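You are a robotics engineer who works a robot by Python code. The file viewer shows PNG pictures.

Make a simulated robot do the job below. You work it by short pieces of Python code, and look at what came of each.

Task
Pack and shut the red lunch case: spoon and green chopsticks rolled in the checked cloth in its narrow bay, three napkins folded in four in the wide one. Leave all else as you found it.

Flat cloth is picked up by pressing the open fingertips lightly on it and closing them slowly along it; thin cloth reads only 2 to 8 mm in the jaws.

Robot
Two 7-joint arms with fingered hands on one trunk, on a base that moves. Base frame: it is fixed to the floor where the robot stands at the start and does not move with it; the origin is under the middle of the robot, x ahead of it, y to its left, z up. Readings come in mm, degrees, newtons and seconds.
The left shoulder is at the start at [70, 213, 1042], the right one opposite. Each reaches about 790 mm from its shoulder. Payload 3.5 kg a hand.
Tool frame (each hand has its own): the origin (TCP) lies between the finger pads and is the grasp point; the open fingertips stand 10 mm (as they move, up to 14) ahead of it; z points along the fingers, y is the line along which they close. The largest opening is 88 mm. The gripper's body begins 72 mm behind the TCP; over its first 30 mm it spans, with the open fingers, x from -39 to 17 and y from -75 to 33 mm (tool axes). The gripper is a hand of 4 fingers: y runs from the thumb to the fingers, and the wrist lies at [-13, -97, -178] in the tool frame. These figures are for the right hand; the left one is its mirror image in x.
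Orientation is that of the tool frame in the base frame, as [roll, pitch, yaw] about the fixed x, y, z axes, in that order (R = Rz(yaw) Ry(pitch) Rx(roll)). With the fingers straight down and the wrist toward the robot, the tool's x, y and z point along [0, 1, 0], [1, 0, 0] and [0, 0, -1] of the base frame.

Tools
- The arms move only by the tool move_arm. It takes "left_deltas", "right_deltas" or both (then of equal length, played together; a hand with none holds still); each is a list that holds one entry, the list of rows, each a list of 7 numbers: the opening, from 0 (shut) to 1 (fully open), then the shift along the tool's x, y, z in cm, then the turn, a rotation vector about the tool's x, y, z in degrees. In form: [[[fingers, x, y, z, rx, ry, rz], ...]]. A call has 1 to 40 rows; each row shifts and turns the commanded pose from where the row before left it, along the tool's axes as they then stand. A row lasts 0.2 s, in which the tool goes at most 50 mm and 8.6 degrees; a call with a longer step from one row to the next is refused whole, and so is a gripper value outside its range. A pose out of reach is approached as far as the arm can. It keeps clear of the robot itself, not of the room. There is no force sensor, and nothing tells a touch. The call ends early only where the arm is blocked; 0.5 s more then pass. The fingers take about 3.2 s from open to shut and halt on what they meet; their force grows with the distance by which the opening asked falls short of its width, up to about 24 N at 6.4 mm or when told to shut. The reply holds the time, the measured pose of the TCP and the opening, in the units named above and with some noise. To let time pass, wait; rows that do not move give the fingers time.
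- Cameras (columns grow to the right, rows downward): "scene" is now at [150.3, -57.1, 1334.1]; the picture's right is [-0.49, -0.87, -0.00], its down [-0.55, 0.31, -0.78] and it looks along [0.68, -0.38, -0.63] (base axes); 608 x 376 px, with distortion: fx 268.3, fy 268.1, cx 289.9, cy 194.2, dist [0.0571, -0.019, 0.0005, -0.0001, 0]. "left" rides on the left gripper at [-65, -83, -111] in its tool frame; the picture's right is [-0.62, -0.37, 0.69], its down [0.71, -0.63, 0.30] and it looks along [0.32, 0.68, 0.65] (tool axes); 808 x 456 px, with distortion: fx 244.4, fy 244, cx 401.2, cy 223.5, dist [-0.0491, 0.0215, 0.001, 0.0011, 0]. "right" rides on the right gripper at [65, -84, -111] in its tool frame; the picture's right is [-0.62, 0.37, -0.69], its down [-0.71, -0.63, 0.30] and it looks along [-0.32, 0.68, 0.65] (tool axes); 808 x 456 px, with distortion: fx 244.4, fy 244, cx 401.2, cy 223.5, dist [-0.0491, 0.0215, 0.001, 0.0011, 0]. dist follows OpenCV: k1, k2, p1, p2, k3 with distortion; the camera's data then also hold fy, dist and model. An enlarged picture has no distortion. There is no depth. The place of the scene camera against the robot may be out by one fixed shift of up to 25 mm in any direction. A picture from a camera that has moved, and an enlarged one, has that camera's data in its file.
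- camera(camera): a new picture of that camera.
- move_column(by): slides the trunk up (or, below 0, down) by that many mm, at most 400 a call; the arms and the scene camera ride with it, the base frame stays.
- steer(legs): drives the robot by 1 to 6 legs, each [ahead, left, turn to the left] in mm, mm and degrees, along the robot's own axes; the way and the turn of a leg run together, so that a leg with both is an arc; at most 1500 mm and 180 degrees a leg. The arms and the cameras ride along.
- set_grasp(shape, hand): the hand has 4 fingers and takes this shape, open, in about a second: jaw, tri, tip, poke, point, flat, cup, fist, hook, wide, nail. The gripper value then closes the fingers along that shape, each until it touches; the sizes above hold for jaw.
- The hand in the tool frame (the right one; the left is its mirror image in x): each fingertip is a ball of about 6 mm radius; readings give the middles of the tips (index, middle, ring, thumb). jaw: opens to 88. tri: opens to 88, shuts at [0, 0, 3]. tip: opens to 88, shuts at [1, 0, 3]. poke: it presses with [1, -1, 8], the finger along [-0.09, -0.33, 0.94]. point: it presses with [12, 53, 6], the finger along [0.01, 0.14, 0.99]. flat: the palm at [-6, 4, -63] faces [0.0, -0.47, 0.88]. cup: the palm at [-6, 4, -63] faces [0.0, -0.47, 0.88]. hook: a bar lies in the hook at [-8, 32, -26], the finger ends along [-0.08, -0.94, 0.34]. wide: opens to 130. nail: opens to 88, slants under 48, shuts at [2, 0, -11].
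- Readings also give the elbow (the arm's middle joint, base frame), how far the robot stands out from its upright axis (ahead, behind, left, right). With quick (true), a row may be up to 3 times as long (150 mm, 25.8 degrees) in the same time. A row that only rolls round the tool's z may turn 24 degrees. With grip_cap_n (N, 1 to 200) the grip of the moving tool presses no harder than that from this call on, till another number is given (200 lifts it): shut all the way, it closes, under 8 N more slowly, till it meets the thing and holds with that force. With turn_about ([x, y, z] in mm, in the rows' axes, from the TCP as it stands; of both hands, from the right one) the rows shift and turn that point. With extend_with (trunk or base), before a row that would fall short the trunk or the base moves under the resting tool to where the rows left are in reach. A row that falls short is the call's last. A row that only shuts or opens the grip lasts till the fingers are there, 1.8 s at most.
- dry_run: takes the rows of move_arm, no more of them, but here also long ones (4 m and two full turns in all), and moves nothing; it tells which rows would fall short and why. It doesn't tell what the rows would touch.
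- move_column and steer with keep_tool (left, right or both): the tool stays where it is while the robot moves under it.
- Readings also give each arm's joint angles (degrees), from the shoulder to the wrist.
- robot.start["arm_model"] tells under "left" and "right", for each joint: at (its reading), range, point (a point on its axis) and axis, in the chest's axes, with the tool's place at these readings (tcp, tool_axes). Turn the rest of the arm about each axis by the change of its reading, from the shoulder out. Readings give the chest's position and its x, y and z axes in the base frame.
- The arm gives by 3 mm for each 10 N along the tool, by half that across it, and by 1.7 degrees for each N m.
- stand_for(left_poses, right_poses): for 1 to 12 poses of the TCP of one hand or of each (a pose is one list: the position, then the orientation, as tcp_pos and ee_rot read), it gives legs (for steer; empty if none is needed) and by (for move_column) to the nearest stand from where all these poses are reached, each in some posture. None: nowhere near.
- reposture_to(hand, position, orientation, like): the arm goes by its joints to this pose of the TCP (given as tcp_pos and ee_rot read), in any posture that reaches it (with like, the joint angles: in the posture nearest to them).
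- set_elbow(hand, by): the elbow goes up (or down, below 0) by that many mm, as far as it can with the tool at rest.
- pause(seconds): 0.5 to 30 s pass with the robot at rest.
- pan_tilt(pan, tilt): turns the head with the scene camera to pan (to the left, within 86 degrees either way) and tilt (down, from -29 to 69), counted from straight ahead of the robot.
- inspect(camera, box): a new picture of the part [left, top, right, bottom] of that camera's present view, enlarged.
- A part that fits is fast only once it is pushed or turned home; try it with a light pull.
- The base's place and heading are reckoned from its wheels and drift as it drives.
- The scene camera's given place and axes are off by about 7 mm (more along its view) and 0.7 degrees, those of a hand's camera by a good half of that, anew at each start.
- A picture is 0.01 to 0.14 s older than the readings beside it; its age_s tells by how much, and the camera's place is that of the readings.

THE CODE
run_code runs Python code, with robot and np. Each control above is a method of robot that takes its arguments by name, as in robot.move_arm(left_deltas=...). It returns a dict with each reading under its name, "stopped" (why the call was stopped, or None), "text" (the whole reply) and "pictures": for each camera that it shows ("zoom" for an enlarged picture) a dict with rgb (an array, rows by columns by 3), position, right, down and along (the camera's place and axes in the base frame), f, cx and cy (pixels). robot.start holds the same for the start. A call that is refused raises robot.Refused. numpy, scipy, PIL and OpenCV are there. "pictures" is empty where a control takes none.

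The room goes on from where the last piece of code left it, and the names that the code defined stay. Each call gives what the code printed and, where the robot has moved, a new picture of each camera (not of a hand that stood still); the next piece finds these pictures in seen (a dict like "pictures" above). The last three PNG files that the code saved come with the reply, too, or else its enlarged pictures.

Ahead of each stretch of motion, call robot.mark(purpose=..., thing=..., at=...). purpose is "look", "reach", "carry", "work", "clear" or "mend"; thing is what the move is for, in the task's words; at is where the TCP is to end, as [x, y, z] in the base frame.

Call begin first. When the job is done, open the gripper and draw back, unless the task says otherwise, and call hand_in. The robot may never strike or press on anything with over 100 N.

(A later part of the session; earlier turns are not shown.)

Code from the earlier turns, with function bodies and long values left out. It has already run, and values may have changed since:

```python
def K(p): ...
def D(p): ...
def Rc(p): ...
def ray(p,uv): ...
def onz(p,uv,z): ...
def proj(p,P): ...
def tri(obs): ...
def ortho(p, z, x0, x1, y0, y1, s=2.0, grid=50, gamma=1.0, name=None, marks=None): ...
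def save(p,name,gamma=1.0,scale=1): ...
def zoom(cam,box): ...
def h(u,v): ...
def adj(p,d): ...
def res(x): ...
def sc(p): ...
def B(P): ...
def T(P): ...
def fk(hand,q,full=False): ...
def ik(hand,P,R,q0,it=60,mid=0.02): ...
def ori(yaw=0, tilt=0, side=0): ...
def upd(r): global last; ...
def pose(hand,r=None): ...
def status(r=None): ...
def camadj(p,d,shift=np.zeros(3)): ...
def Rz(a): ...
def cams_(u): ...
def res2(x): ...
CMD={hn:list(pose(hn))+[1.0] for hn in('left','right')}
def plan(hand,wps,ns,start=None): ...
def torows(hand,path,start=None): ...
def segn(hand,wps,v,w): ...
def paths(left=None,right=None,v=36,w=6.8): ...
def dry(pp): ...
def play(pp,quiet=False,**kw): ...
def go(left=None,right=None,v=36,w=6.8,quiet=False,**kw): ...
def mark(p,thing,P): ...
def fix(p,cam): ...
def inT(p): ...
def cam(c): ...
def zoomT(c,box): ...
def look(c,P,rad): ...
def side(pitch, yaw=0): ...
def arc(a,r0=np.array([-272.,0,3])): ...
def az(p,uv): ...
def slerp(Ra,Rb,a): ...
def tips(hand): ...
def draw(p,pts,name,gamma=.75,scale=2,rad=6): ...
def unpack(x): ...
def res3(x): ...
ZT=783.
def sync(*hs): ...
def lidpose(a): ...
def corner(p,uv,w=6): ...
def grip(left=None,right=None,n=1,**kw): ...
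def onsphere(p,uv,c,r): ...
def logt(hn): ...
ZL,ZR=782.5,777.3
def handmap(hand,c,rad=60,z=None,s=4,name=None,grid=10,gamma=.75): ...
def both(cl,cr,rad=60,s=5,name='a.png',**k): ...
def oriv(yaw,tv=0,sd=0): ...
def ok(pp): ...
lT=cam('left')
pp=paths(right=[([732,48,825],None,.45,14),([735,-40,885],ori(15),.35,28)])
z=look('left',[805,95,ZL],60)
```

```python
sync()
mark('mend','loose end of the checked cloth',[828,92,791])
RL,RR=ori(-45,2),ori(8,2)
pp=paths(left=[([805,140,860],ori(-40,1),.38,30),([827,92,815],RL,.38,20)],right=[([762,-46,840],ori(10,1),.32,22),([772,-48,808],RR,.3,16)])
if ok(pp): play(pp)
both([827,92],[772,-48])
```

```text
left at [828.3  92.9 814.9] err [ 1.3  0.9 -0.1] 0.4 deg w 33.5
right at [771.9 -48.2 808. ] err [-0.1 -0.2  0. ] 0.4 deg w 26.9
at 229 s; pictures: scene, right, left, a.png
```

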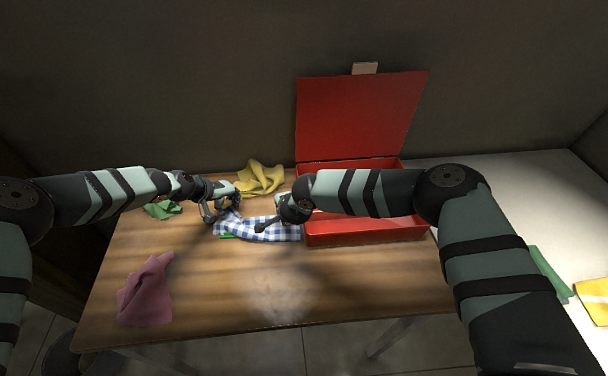

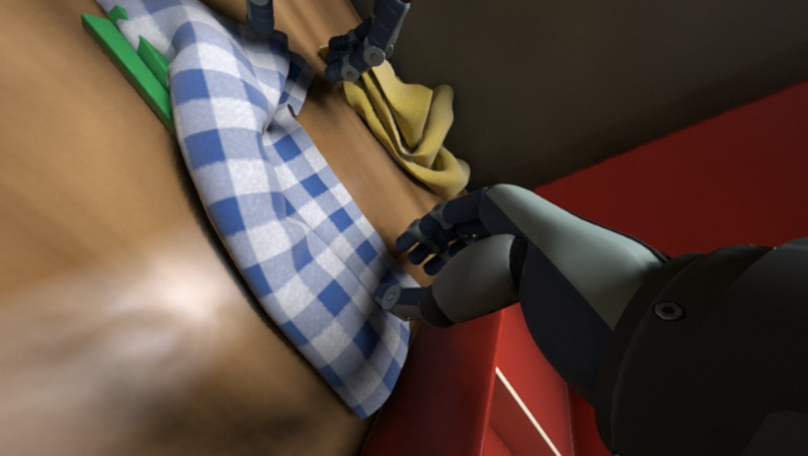

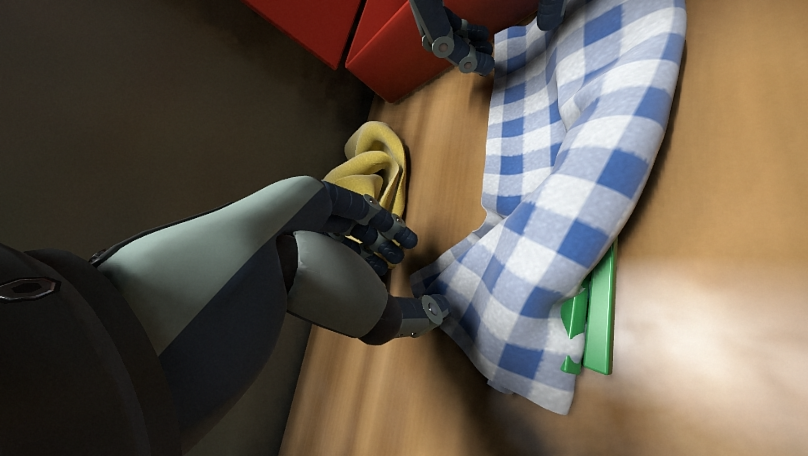

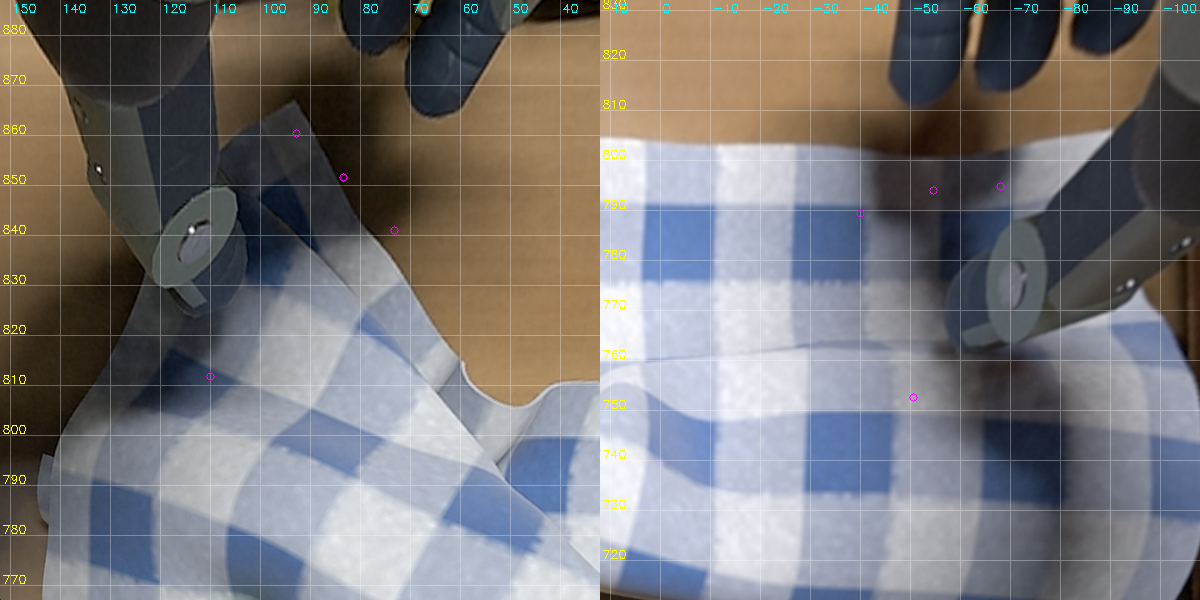

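```python
sync()
go(left=[([830,93,799],RL,None,12),([830,93,791],RL,None,4)],right=[([777,-48,793],RR,None,12),([777,-48,785.3],RR,None,4)])
go(left=[(None,None,0,None,6)],right=[(None,None,0,None,6)],grip_cap_n=10); logt('left'); logt('right')
go(left=[([822,98,820],None,0,10)],right=[([772,-48,815],None,0,10)]); logt('left'); logt('right')
```

```text
left at [829.8  93.  793.8] err [-0.2  0.   2.8] 0.2 deg w 33.9
right at [776.8 -47.2 788.2] err [-0.2  0.8  2.9] 0.2 deg w 26.9
left at [830.4  93.2 791.6] err [0.4 0.2 0.6] 0.2 deg w 8.6
right at [777.4 -47.9 786. ] err [0.4 0.1 0.7] 0.2 deg w 7.4
left 8.6 [[-4.3, 7.9, 2.5], [10.0, 7.7, 1.8], [23.0, 4.9, -1.0], [-1.1, -4.1, -0.4]]
right 7.4 [[5.2, 6.5, 1.9], [-8.9, 7.4, 2.5], [-23.2, 4.7, 1.0], [-0.4, -0.4, -0.8]]
left at [821.9  98.6 819.7] err [-0.1  0.6 -0.3] 0.1 deg w 5.9
right at [772.3 -47.5 814.7] err [ 0.3  0.5 -0.3] 0.1 deg w 0.0
left 5.9 [[-4.8, 9.0, 3.3], [8.5, 6.9, 1.3], [23.3, 4.1, 0.2], [-1.1, -4.1, -0.4]]
right 0.0 [[5.6, 4.5, 2.2], [-9.1, 4.1, 2.7], [-23.8, 2.0, 0.2], [-0.8, -3.3, 3.0]]
at 235 s; pictures: scene, right, left
```

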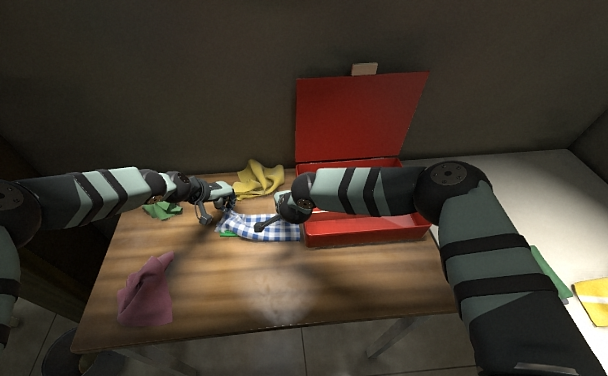

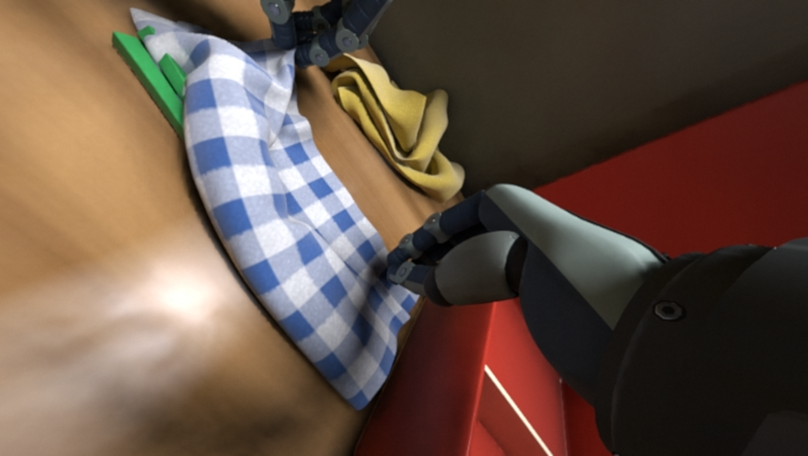

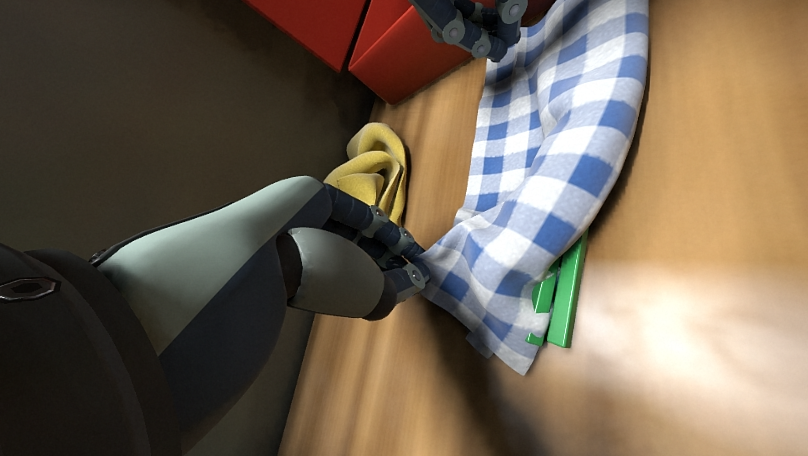

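```python
sync('right')
go(right=[([773,-56,806],RR,.4,8,4)])
handmap('right',[772,-48],60,s=6,name='a.png')
```

```text
right at [772.9 -56.  806.1] err [-0.1 -0.   0.1] 0.1 deg w 25.4
at 237 s; pictures: scene, right, a.png
```

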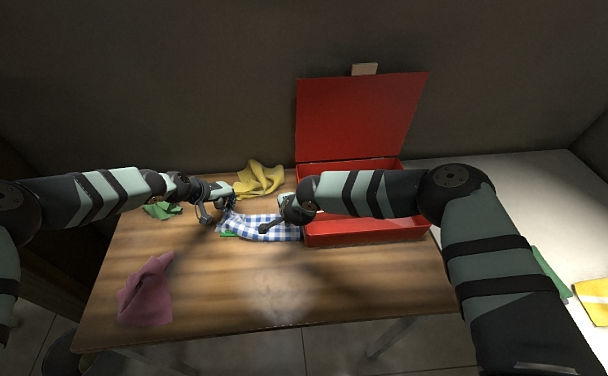

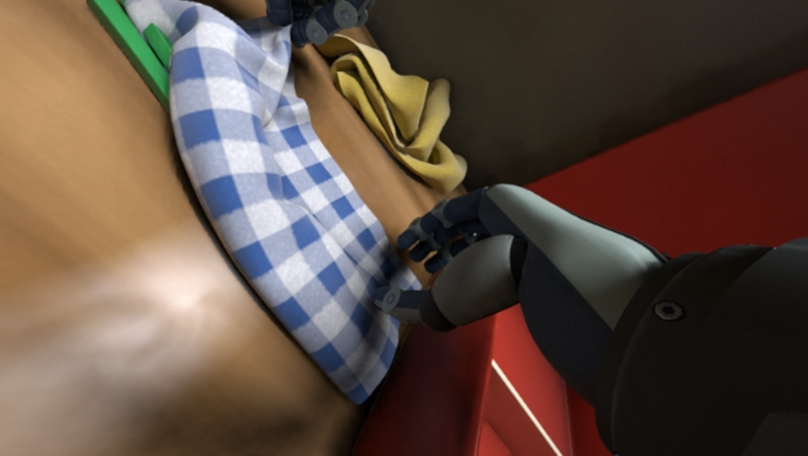

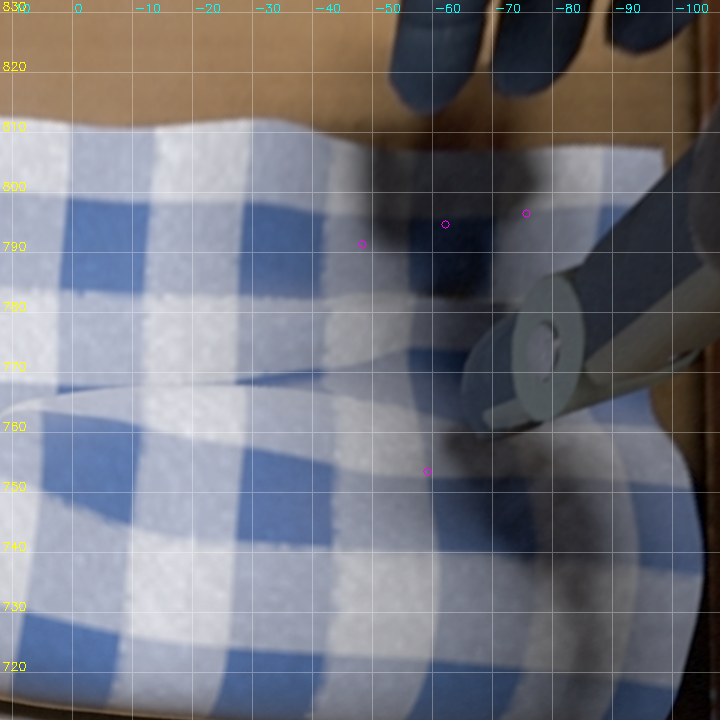

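```python
RR=ori(4,-1)
go(right=[([782,-54,794],RR,.37,8),([782,-54,785.3],RR,.37,4)]); logt('right'); print(tips('right'))
go(right=[([771,-54.5,785.3],None,0,None,7)],grip_cap_n=10); logt('right')
go(right=[([768,-52,812],None,0,9)]); logt('right')
```

```text
right at [782.4 -54.1 787.2] err [ 0.4 -0.1  1.9] 0.4 deg w 33.9
right 33.9 [[4.9, 21.9, 3.4], [-9.2, 22.2, 3.0], [-23.5, 23.1, 0.4], [0.4, -23.1, 2.5]]
[[803.9 -47.8 783.5]
 [805.1 -61.8 783.9]
 [807.  -76.  786.5]
 [759.3 -55.3 785. ]]
right at [772.  -54.5 787.8] err [ 1.  -0.   2.5] 0.2 deg w 0.0
right 0.0 [[4.3, 3.7, 3.4], [-9.6, 3.0, 3.7], [-23.1, 2.3, -0.1], [0.0, -8.1, 2.7]]
right at [767.7 -53.  812.8] err [-0.3 -1.   0.8] 0.2 deg w 0.0
right 0.0 [[8.4, 0.1, 2.7], [-9.5, 2.2, 3.7], [-22.8, -1.9, 0.7], [0.3, -6.3, 2.7]]
at 242 s; pictures: scene, right
```

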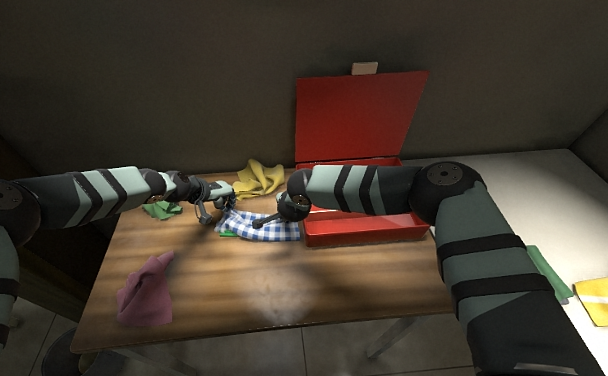

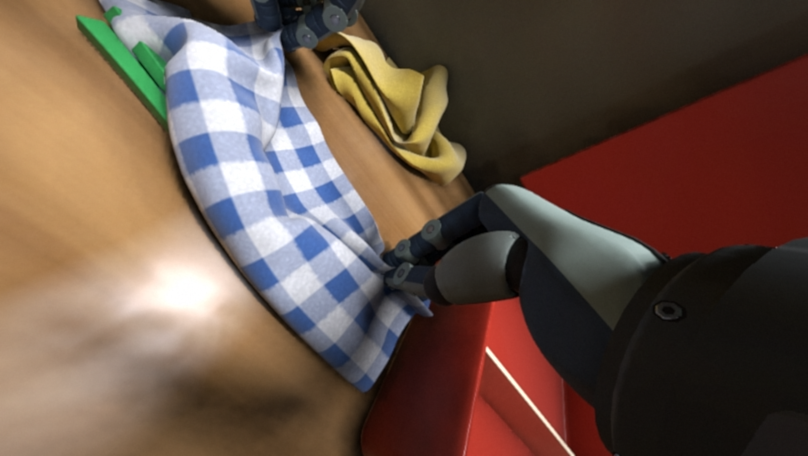

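```python
sync()
pp=paths(left=[([790,118,865],ori(-42,4),0,20),([735,128,888],ori(-40,8),0,20)],right=[([748,-52,845],ori(8,4),0,20),([705,-54,862],ori(12,8),0,20)])
if ok(pp): play(pp)
logt('left'); logt('right')
z=zoomT('scene',[175,175,325,290]); save(z,'b.png',gamma=.7,scale=2)
```

```text
left at [734.6 127.4 888.2] err [-0.4 -0.6  0.2] 0.1 deg w 4.7
right at [705.1 -53.4 861.7] err [ 0.1  0.6 -0.3] 0.4 deg w 0.0
left 4.7 [[-5.3, 8.0, 3.0], [9.5, 7.4, 3.9], [22.7, 3.0, 0.2], [-1.7, -2.2, 0.5]]
right 0.0 [[7.4, 0.6, 3.1], [-9.5, 2.2, 3.7], [-22.8, -1.9, 0.7], [-0.5, -5.9, 2.5]]
at 244 s; pictures: scene, right, left, b.png
```

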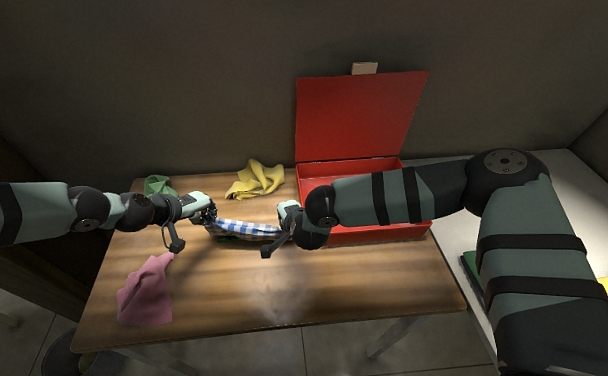

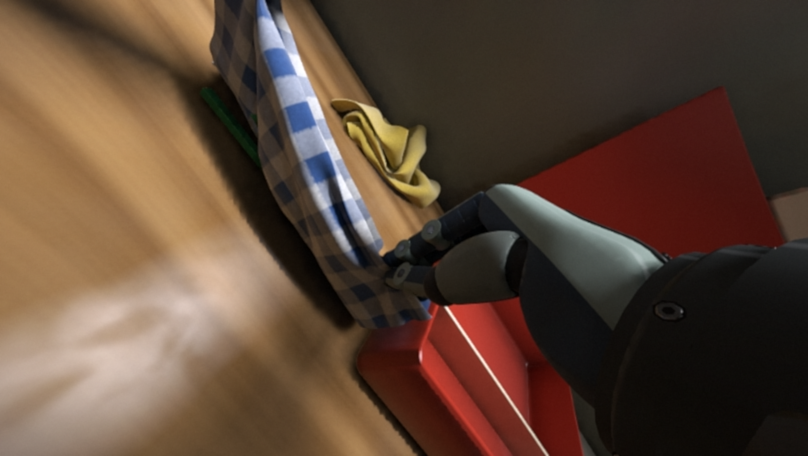

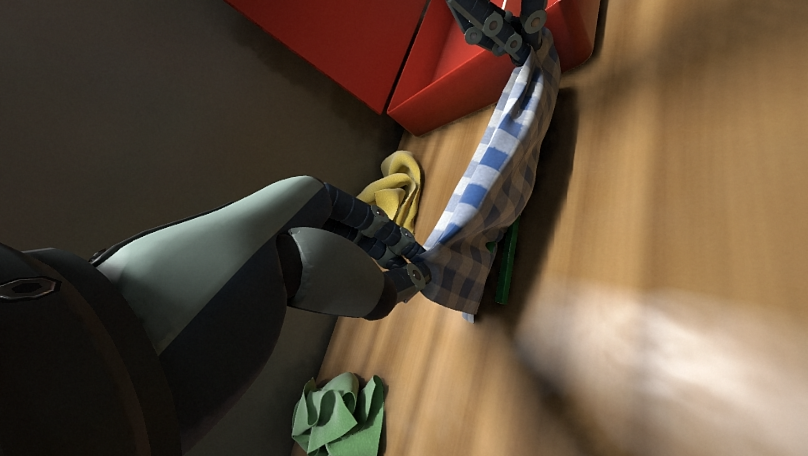

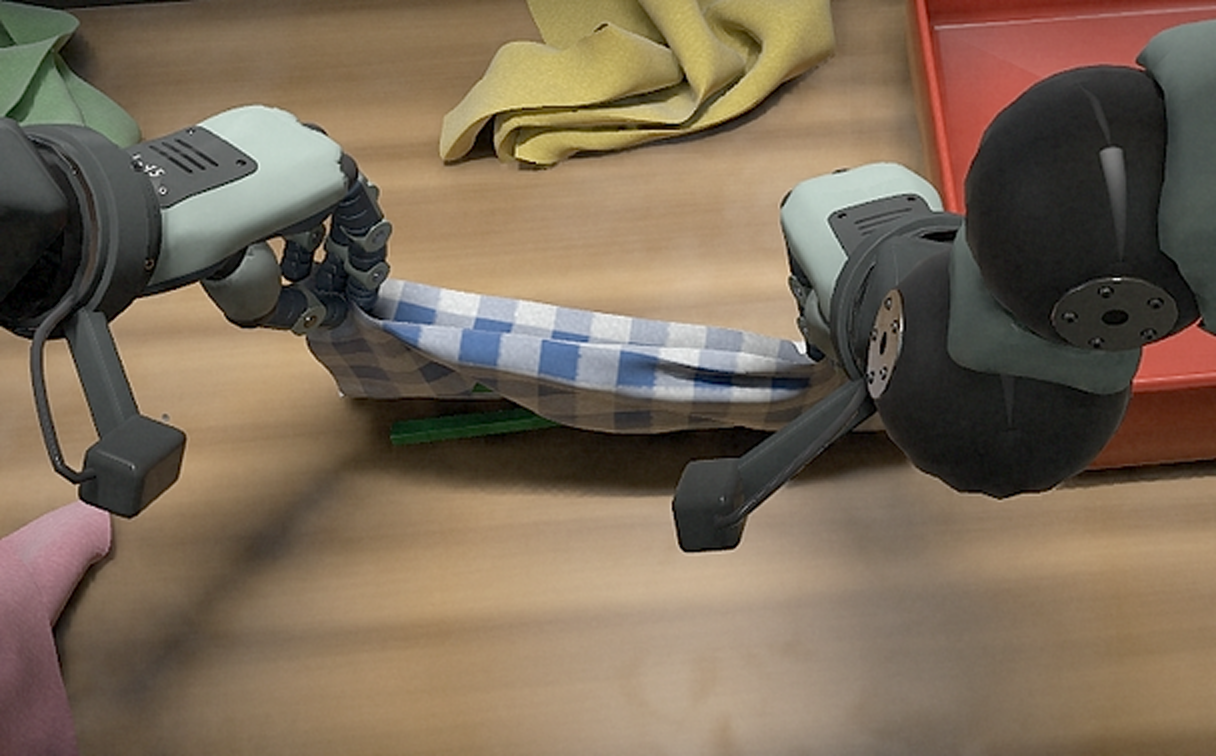

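```python
pp=paths(left=[([665,134,865],ori(-40,10),0,22),([615,136,825],ori(-40,10),0,18),([565,138,808],ori(-40,8),0,14)],right=[([650,-55,850],ori(16,10),0,22),([600,-56,818],ori(20,10),0,18),([552,-56,804],ori(22,8),0,14)])
if ok(pp): play(pp)
logt('left'); logt('right')
z=zoomT('scene',[175,190,325,330]); ortho(z,ZT+4,500,820,-130,200,s=3,grid=20,gamma=.8,name='a.png')
```

```text
left at [565.1 137.5 808.2] err [ 0.1 -0.5  0.2] 0.3 deg w 4.7
right at [552.2 -55.5 803.3] err [ 0.2  0.5 -0.7] 0.4 deg w 0.0
left 4.7 [[-5.3, 8.0, 3.0], [8.8, 6.1, 1.3], [22.7, 3.0, 0.2], [-0.8, -2.0, 0.2]]
right 0.0 [[7.4, 0.6, 3.1], [-9.5, 2.2, 3.7], [-22.8, -1.9, 0.7], [-0.5, -5.9, 2.5]]
at 247 s; pictures: scene, right, left, a.png
```

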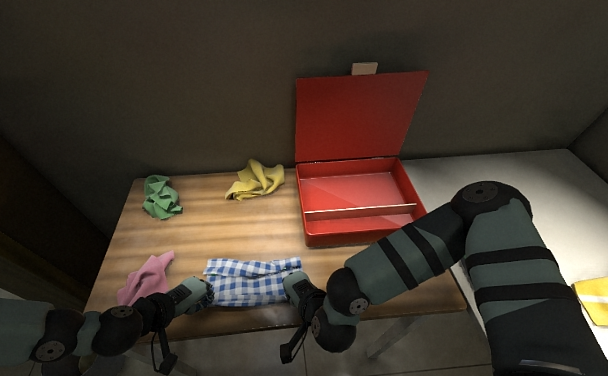

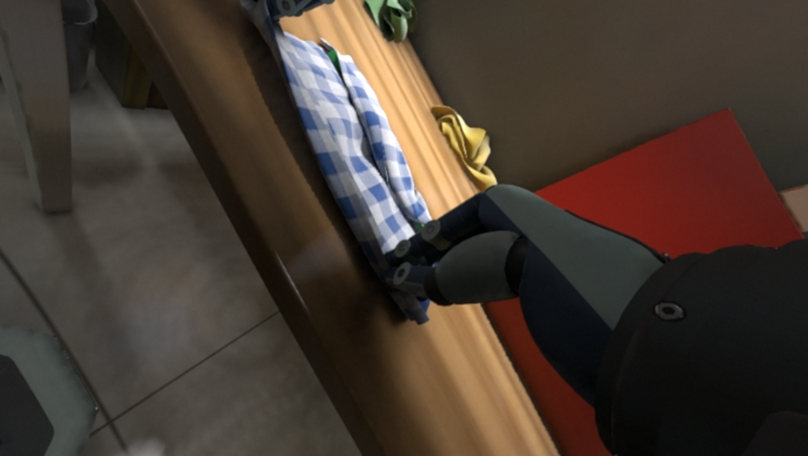

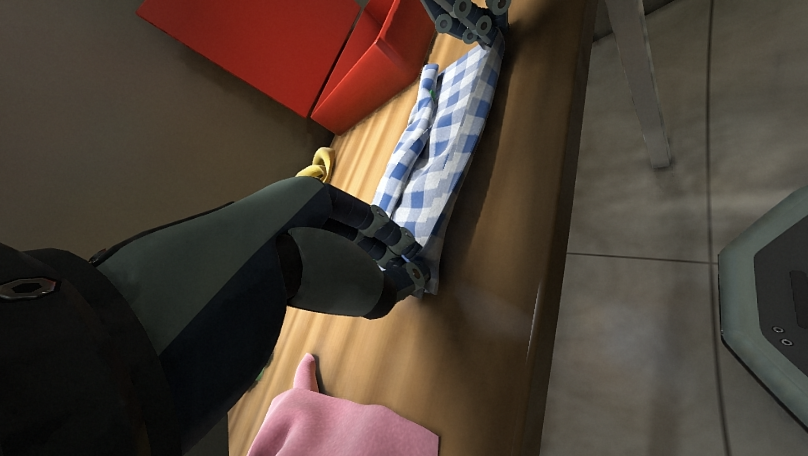

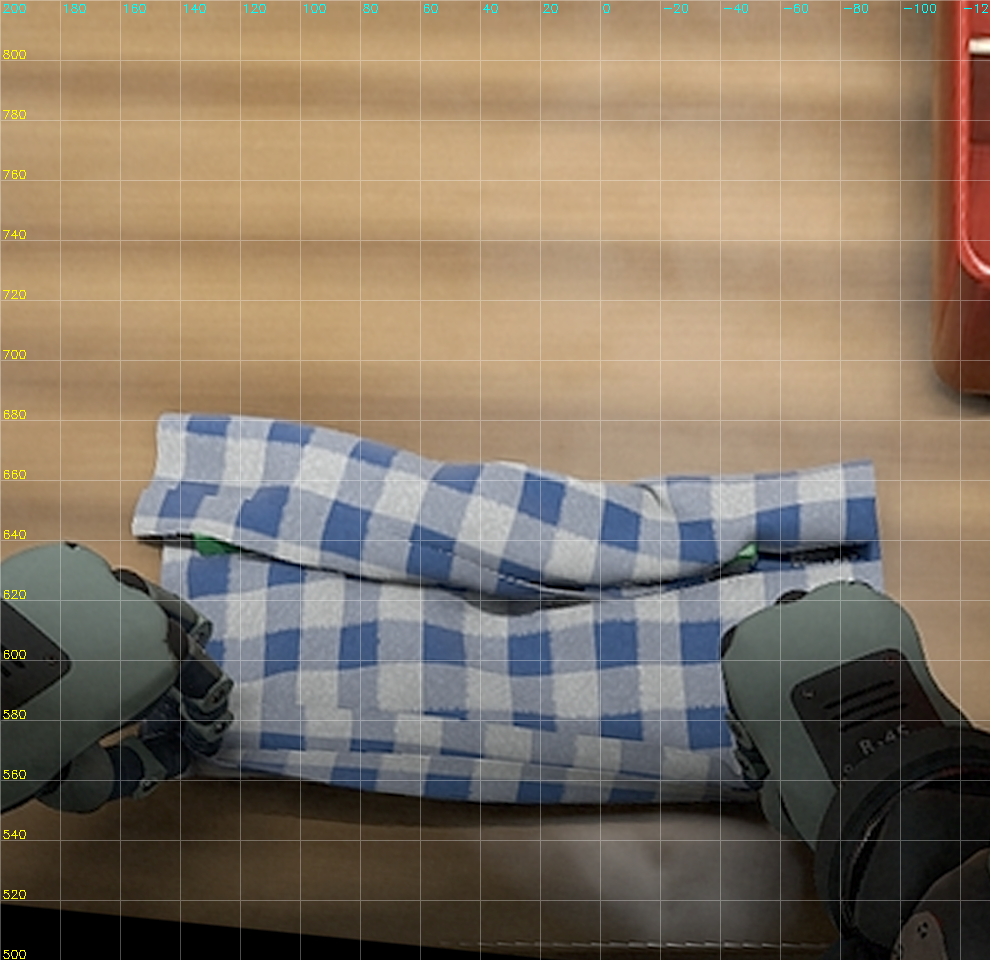

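```python
status()
ps=cam('scene'); save(ps,'s.png',1.0,2)
pl=cam('left'); save(pl,'l.png',1.0,2)
pr=cam('right'); save(pr,'r.png',1.0,2)
```

```text
left [565.1 137.5 808.2] z [0.1, -0.08, -0.99] y [0.76, -0.64, 0.13] w 4.7 jaw q [102.0, 54.0, 24.0, 134.0, -14.0, 36.0, -97.0] elb [ 458.  435. 1175.]
right [552.2 -55.5 803.3] z [0.13, 0.06, -0.99] y [0.92, 0.37, 0.14] w 0.0 jaw q [86.0, 26.0, 55.0, 133.0, 39.0, 70.0, -30.0] elb [ 535. -328. 1126.]
t 246.8 stopped None chest [ 198.3   -3.6 1162.5] base [187.0, -52.8, -15.2]
at 247 s; pictures: s.png, l.png, r.png
```

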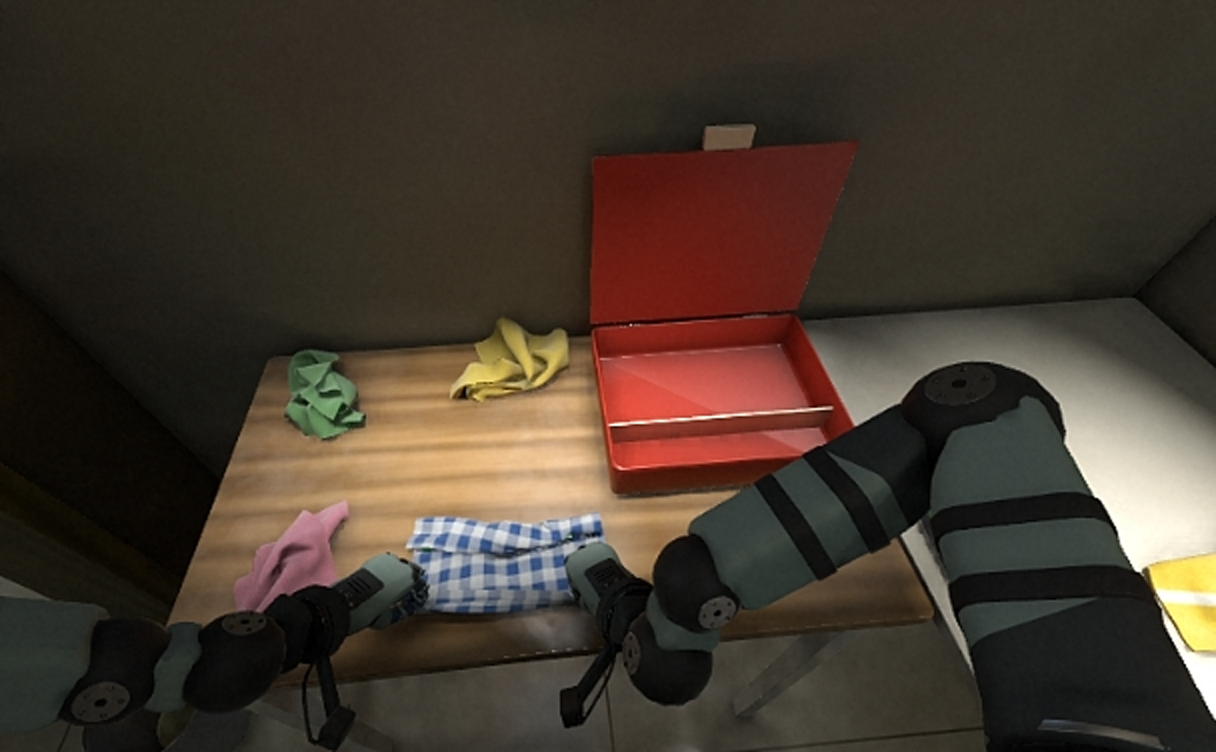

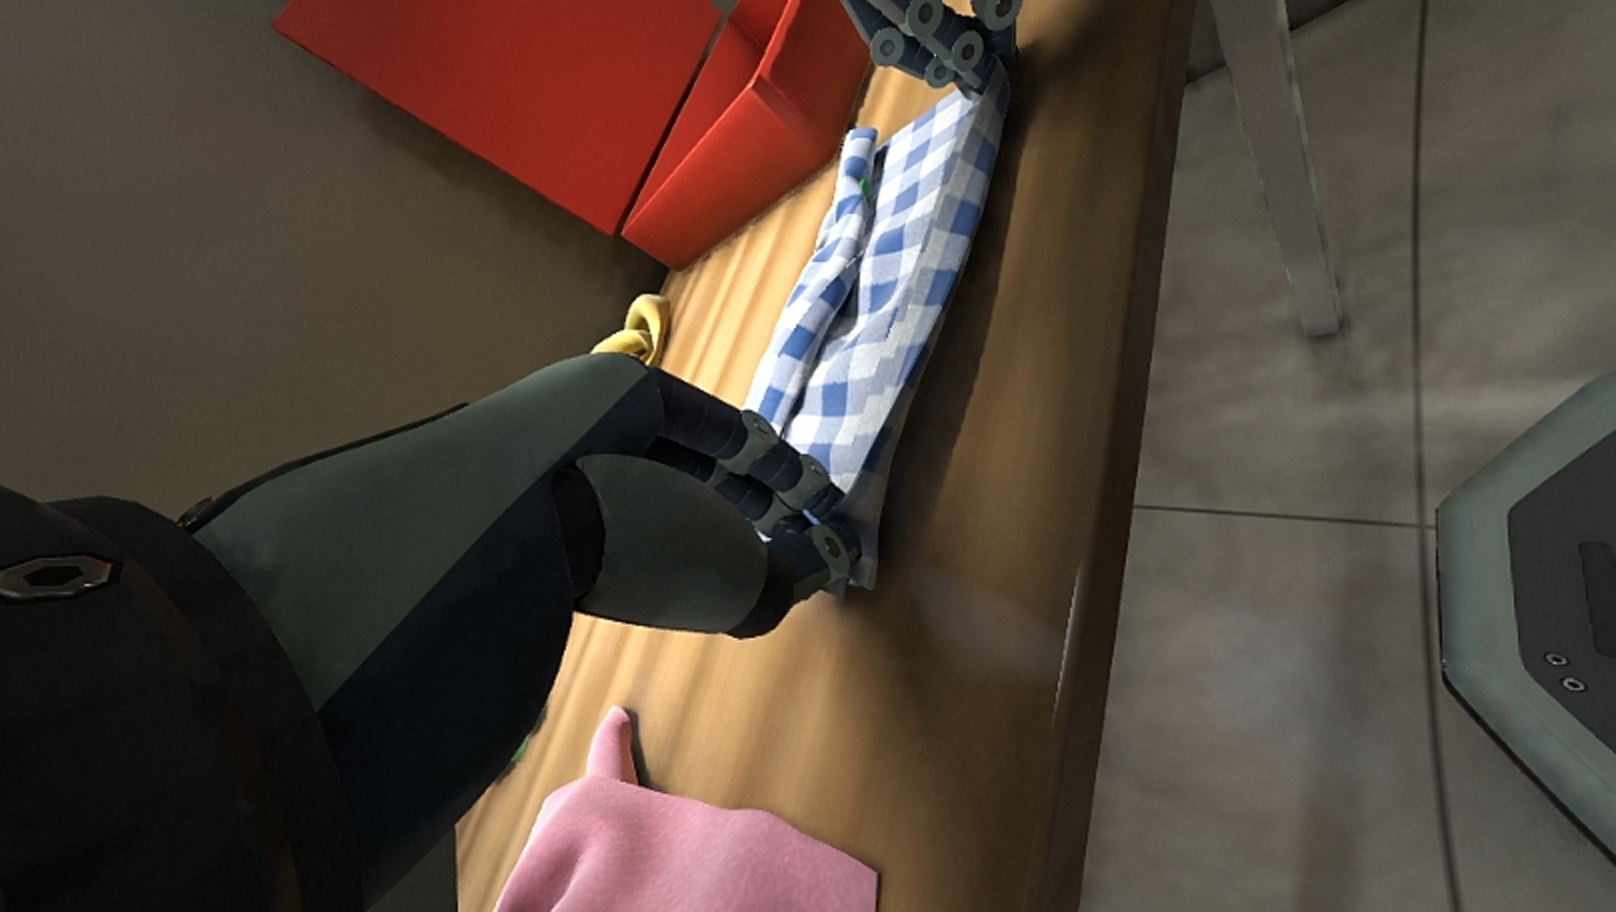

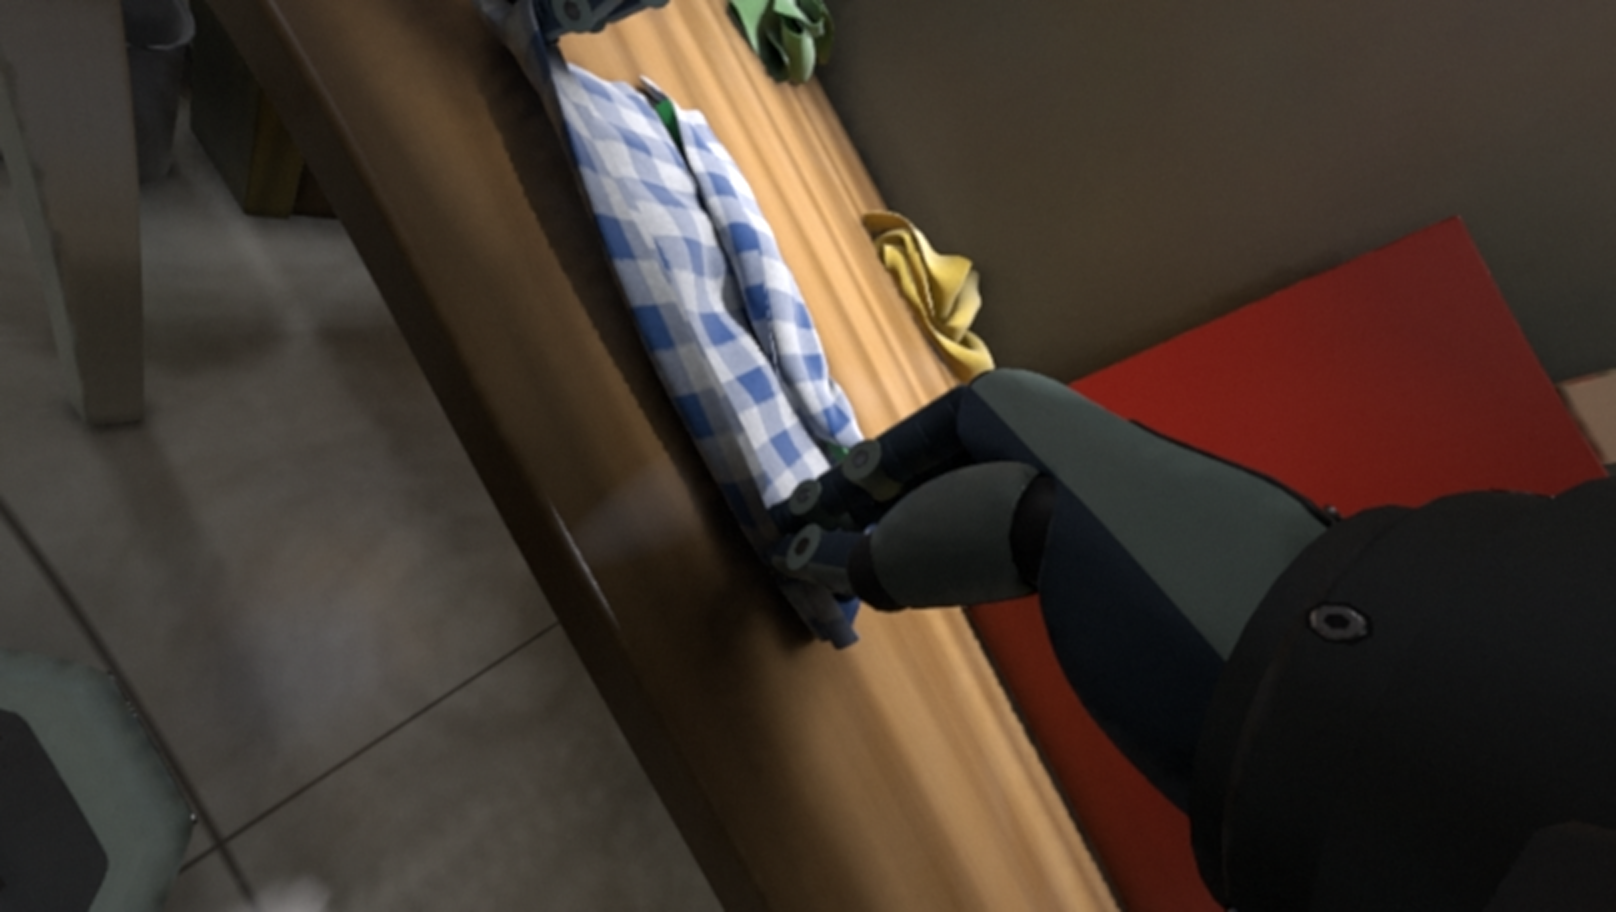

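```python
a=look('scene',[640,30,790],140); save(a,'a.png',1.0,2)
b=look('left',[640,-55,790],55); save(b,'b.png',1.0,1.5)
c=look('right',[640,130,790],55); save(c,'c.png',1.0,1.5)
```

```text
at 247 s; pictures: a.png, b.png, c.png
```

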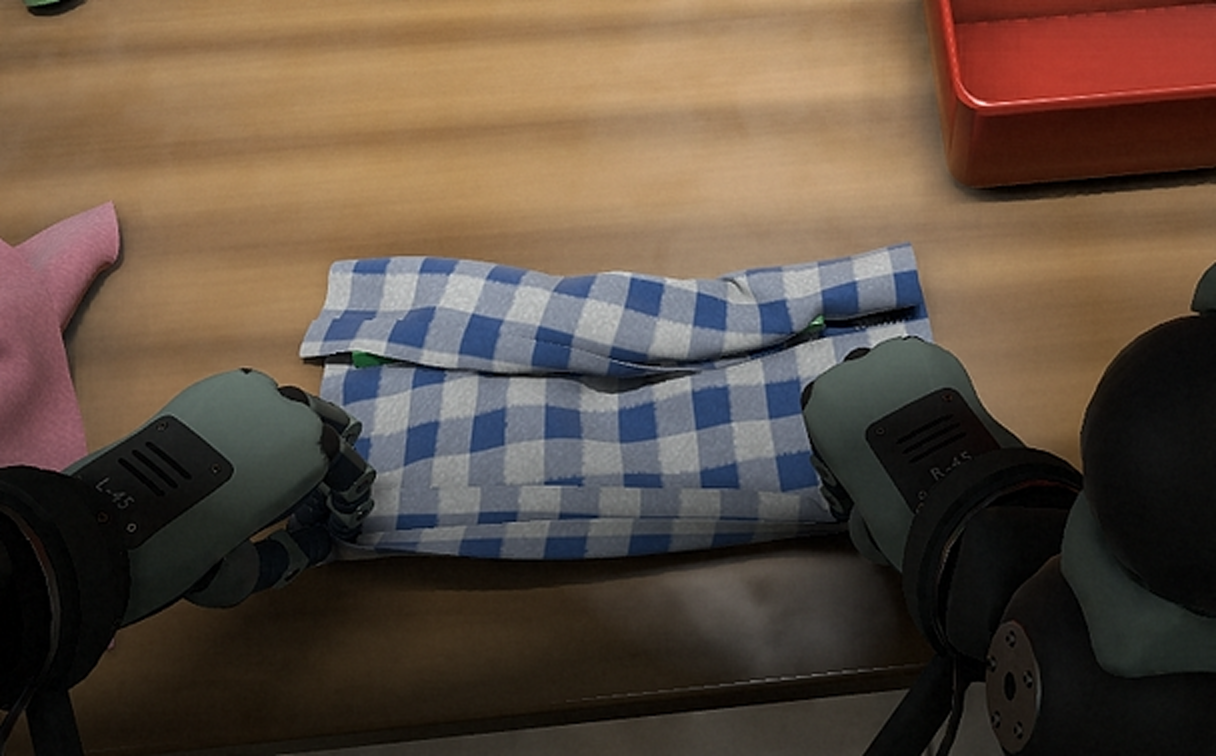

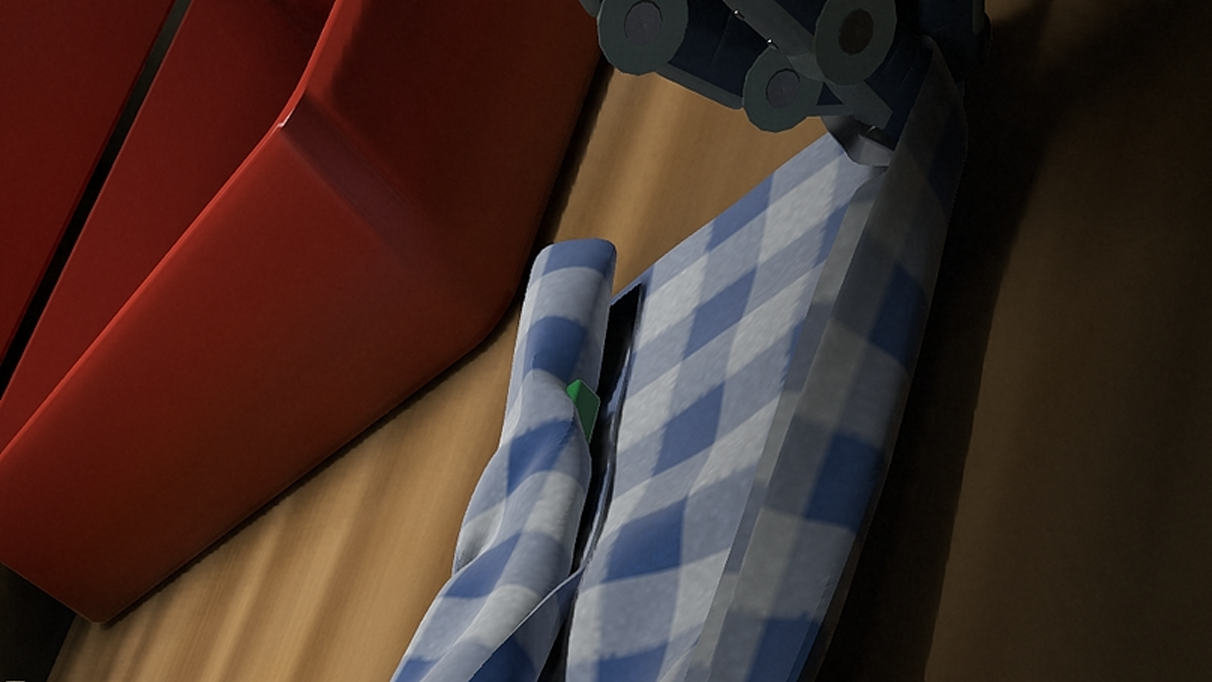

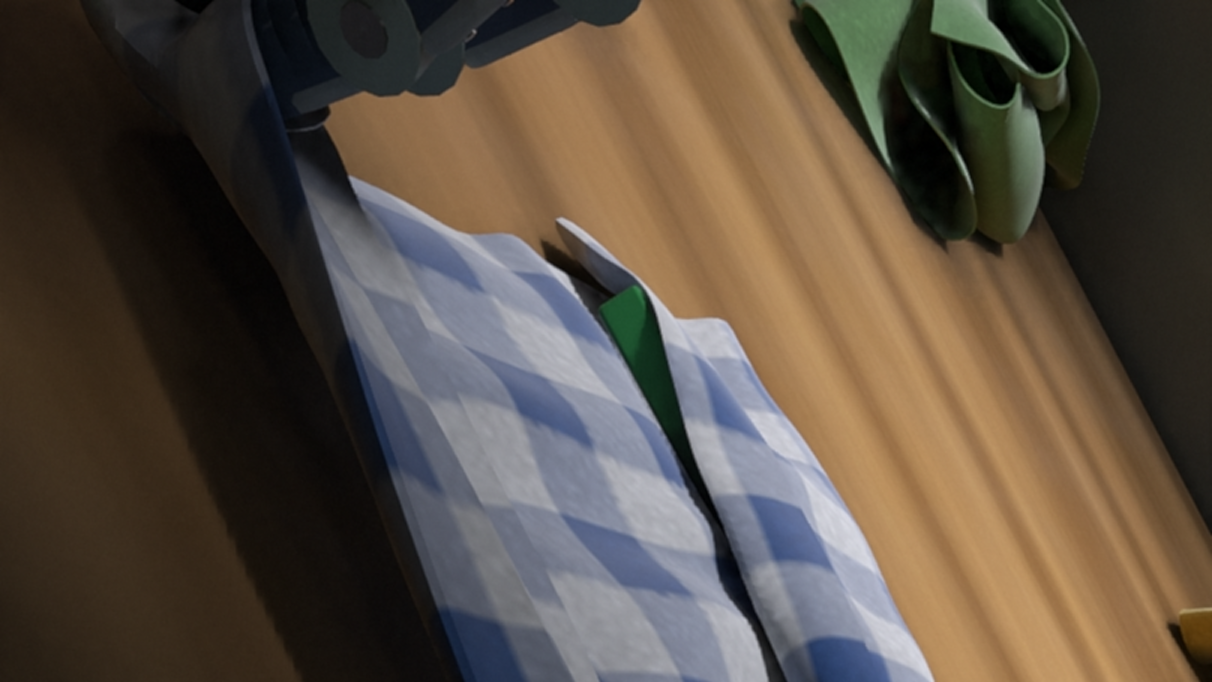

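```python
a=look('scene',[645,-30,790],65); save(a,'a.png',0.75,2)
b=look('left',[640,30,790],70); save(b,'b.png',0.75,1.5)
c=look('right',[640,10,790],70); save(c,'c.png',0.75,1.5)
```

```text
at 247 s; pictures: a.png, b.png, c.png
```

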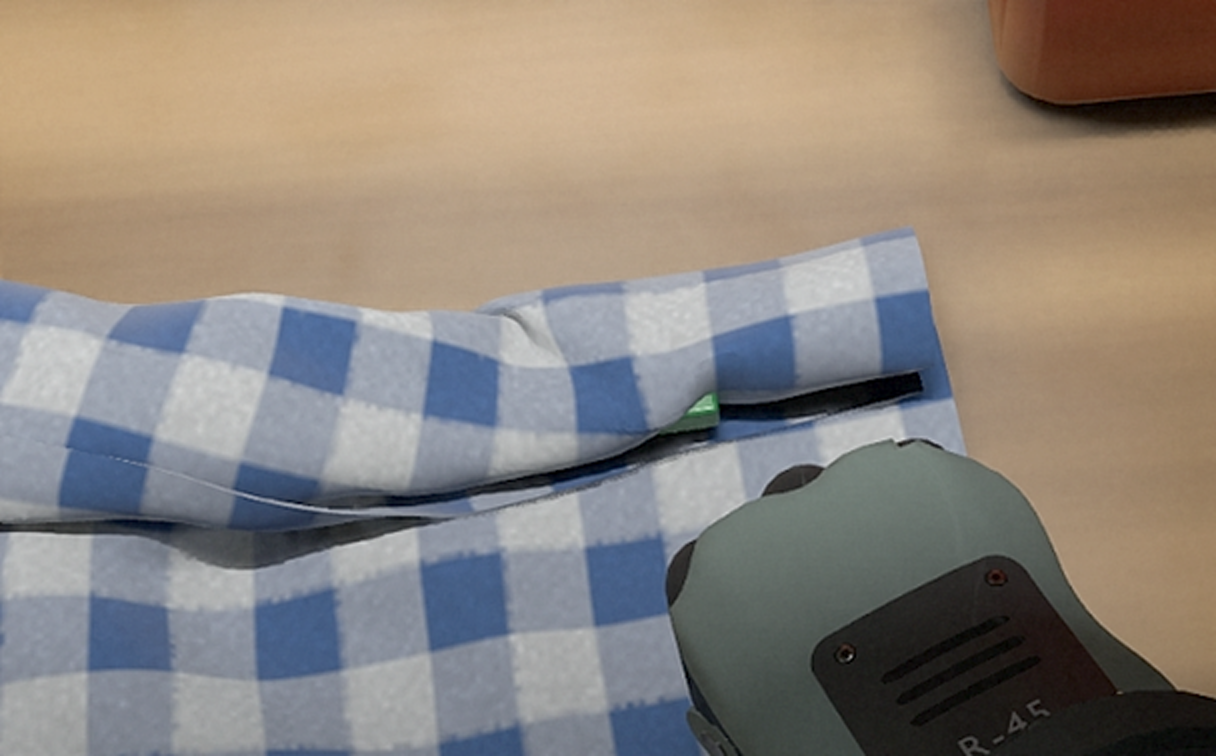

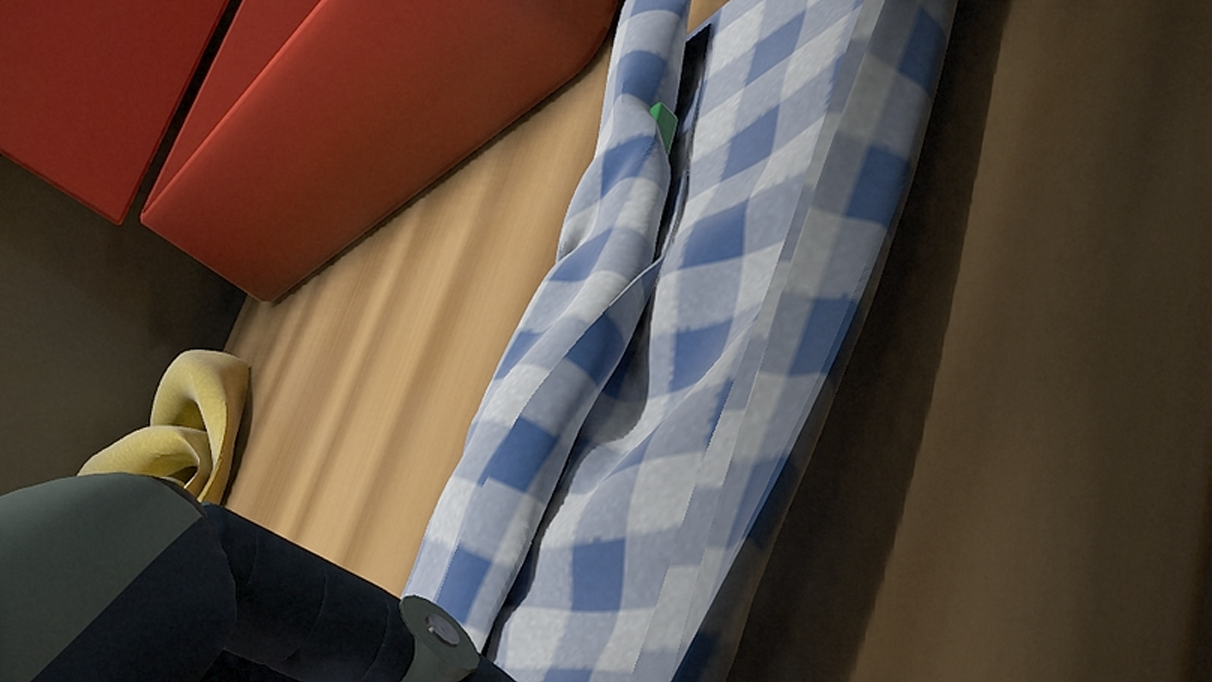

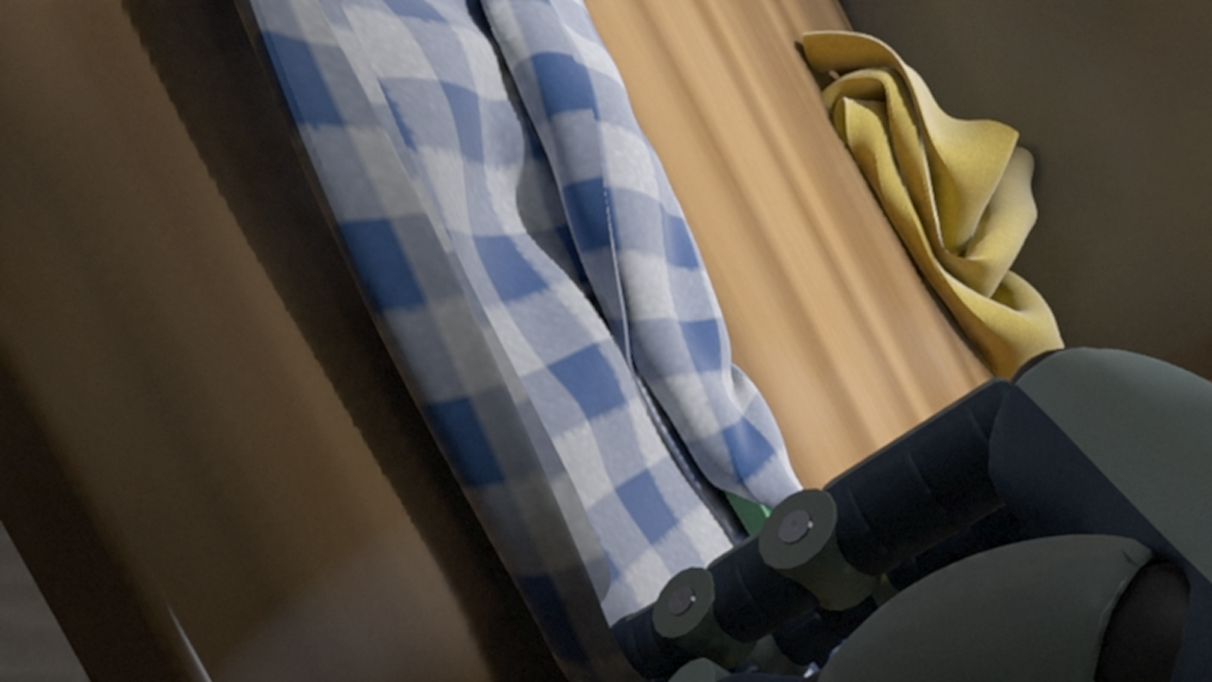

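```python
import inspect as _i
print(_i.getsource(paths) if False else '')
print(CMD['left'][0],CMD['right'][0],CMD['left'][2],CMD['right'][2])
for tl in (8,-10,-20,-30):
  for u in (540,570,600):
    pp=paths(left=[([u+10,150,880],oriv(-40,(tl+8)/2,0),0),([u+10,157,1020],oriv(-40,tl,0),0)],right=[([u,-43,875],oriv(22,(tl+8)/2,0),0),([u,-36,1015],oriv(22,tl,0),0)])
    print(tl,u,ok(pp))
print(robot.start['arm_model']['left'].keys() if hasattr(robot.start['arm_model']['left'],'keys') else robot.start['arm_model']['left'])
```

```text
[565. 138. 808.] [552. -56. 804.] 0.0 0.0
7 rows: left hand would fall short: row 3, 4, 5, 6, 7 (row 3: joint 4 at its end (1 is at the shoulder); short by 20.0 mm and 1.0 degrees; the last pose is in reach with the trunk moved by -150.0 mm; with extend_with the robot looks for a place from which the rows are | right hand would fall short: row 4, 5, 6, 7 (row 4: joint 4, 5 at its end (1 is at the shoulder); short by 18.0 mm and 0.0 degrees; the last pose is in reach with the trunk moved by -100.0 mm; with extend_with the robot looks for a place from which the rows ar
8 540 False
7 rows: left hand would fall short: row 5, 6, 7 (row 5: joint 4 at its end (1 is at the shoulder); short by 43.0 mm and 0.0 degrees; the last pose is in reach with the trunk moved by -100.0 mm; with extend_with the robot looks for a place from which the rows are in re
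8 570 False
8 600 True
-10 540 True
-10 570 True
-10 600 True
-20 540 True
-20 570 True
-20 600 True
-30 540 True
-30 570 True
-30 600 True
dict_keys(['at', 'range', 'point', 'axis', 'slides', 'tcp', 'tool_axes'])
at 247 s; pictures: scene
```

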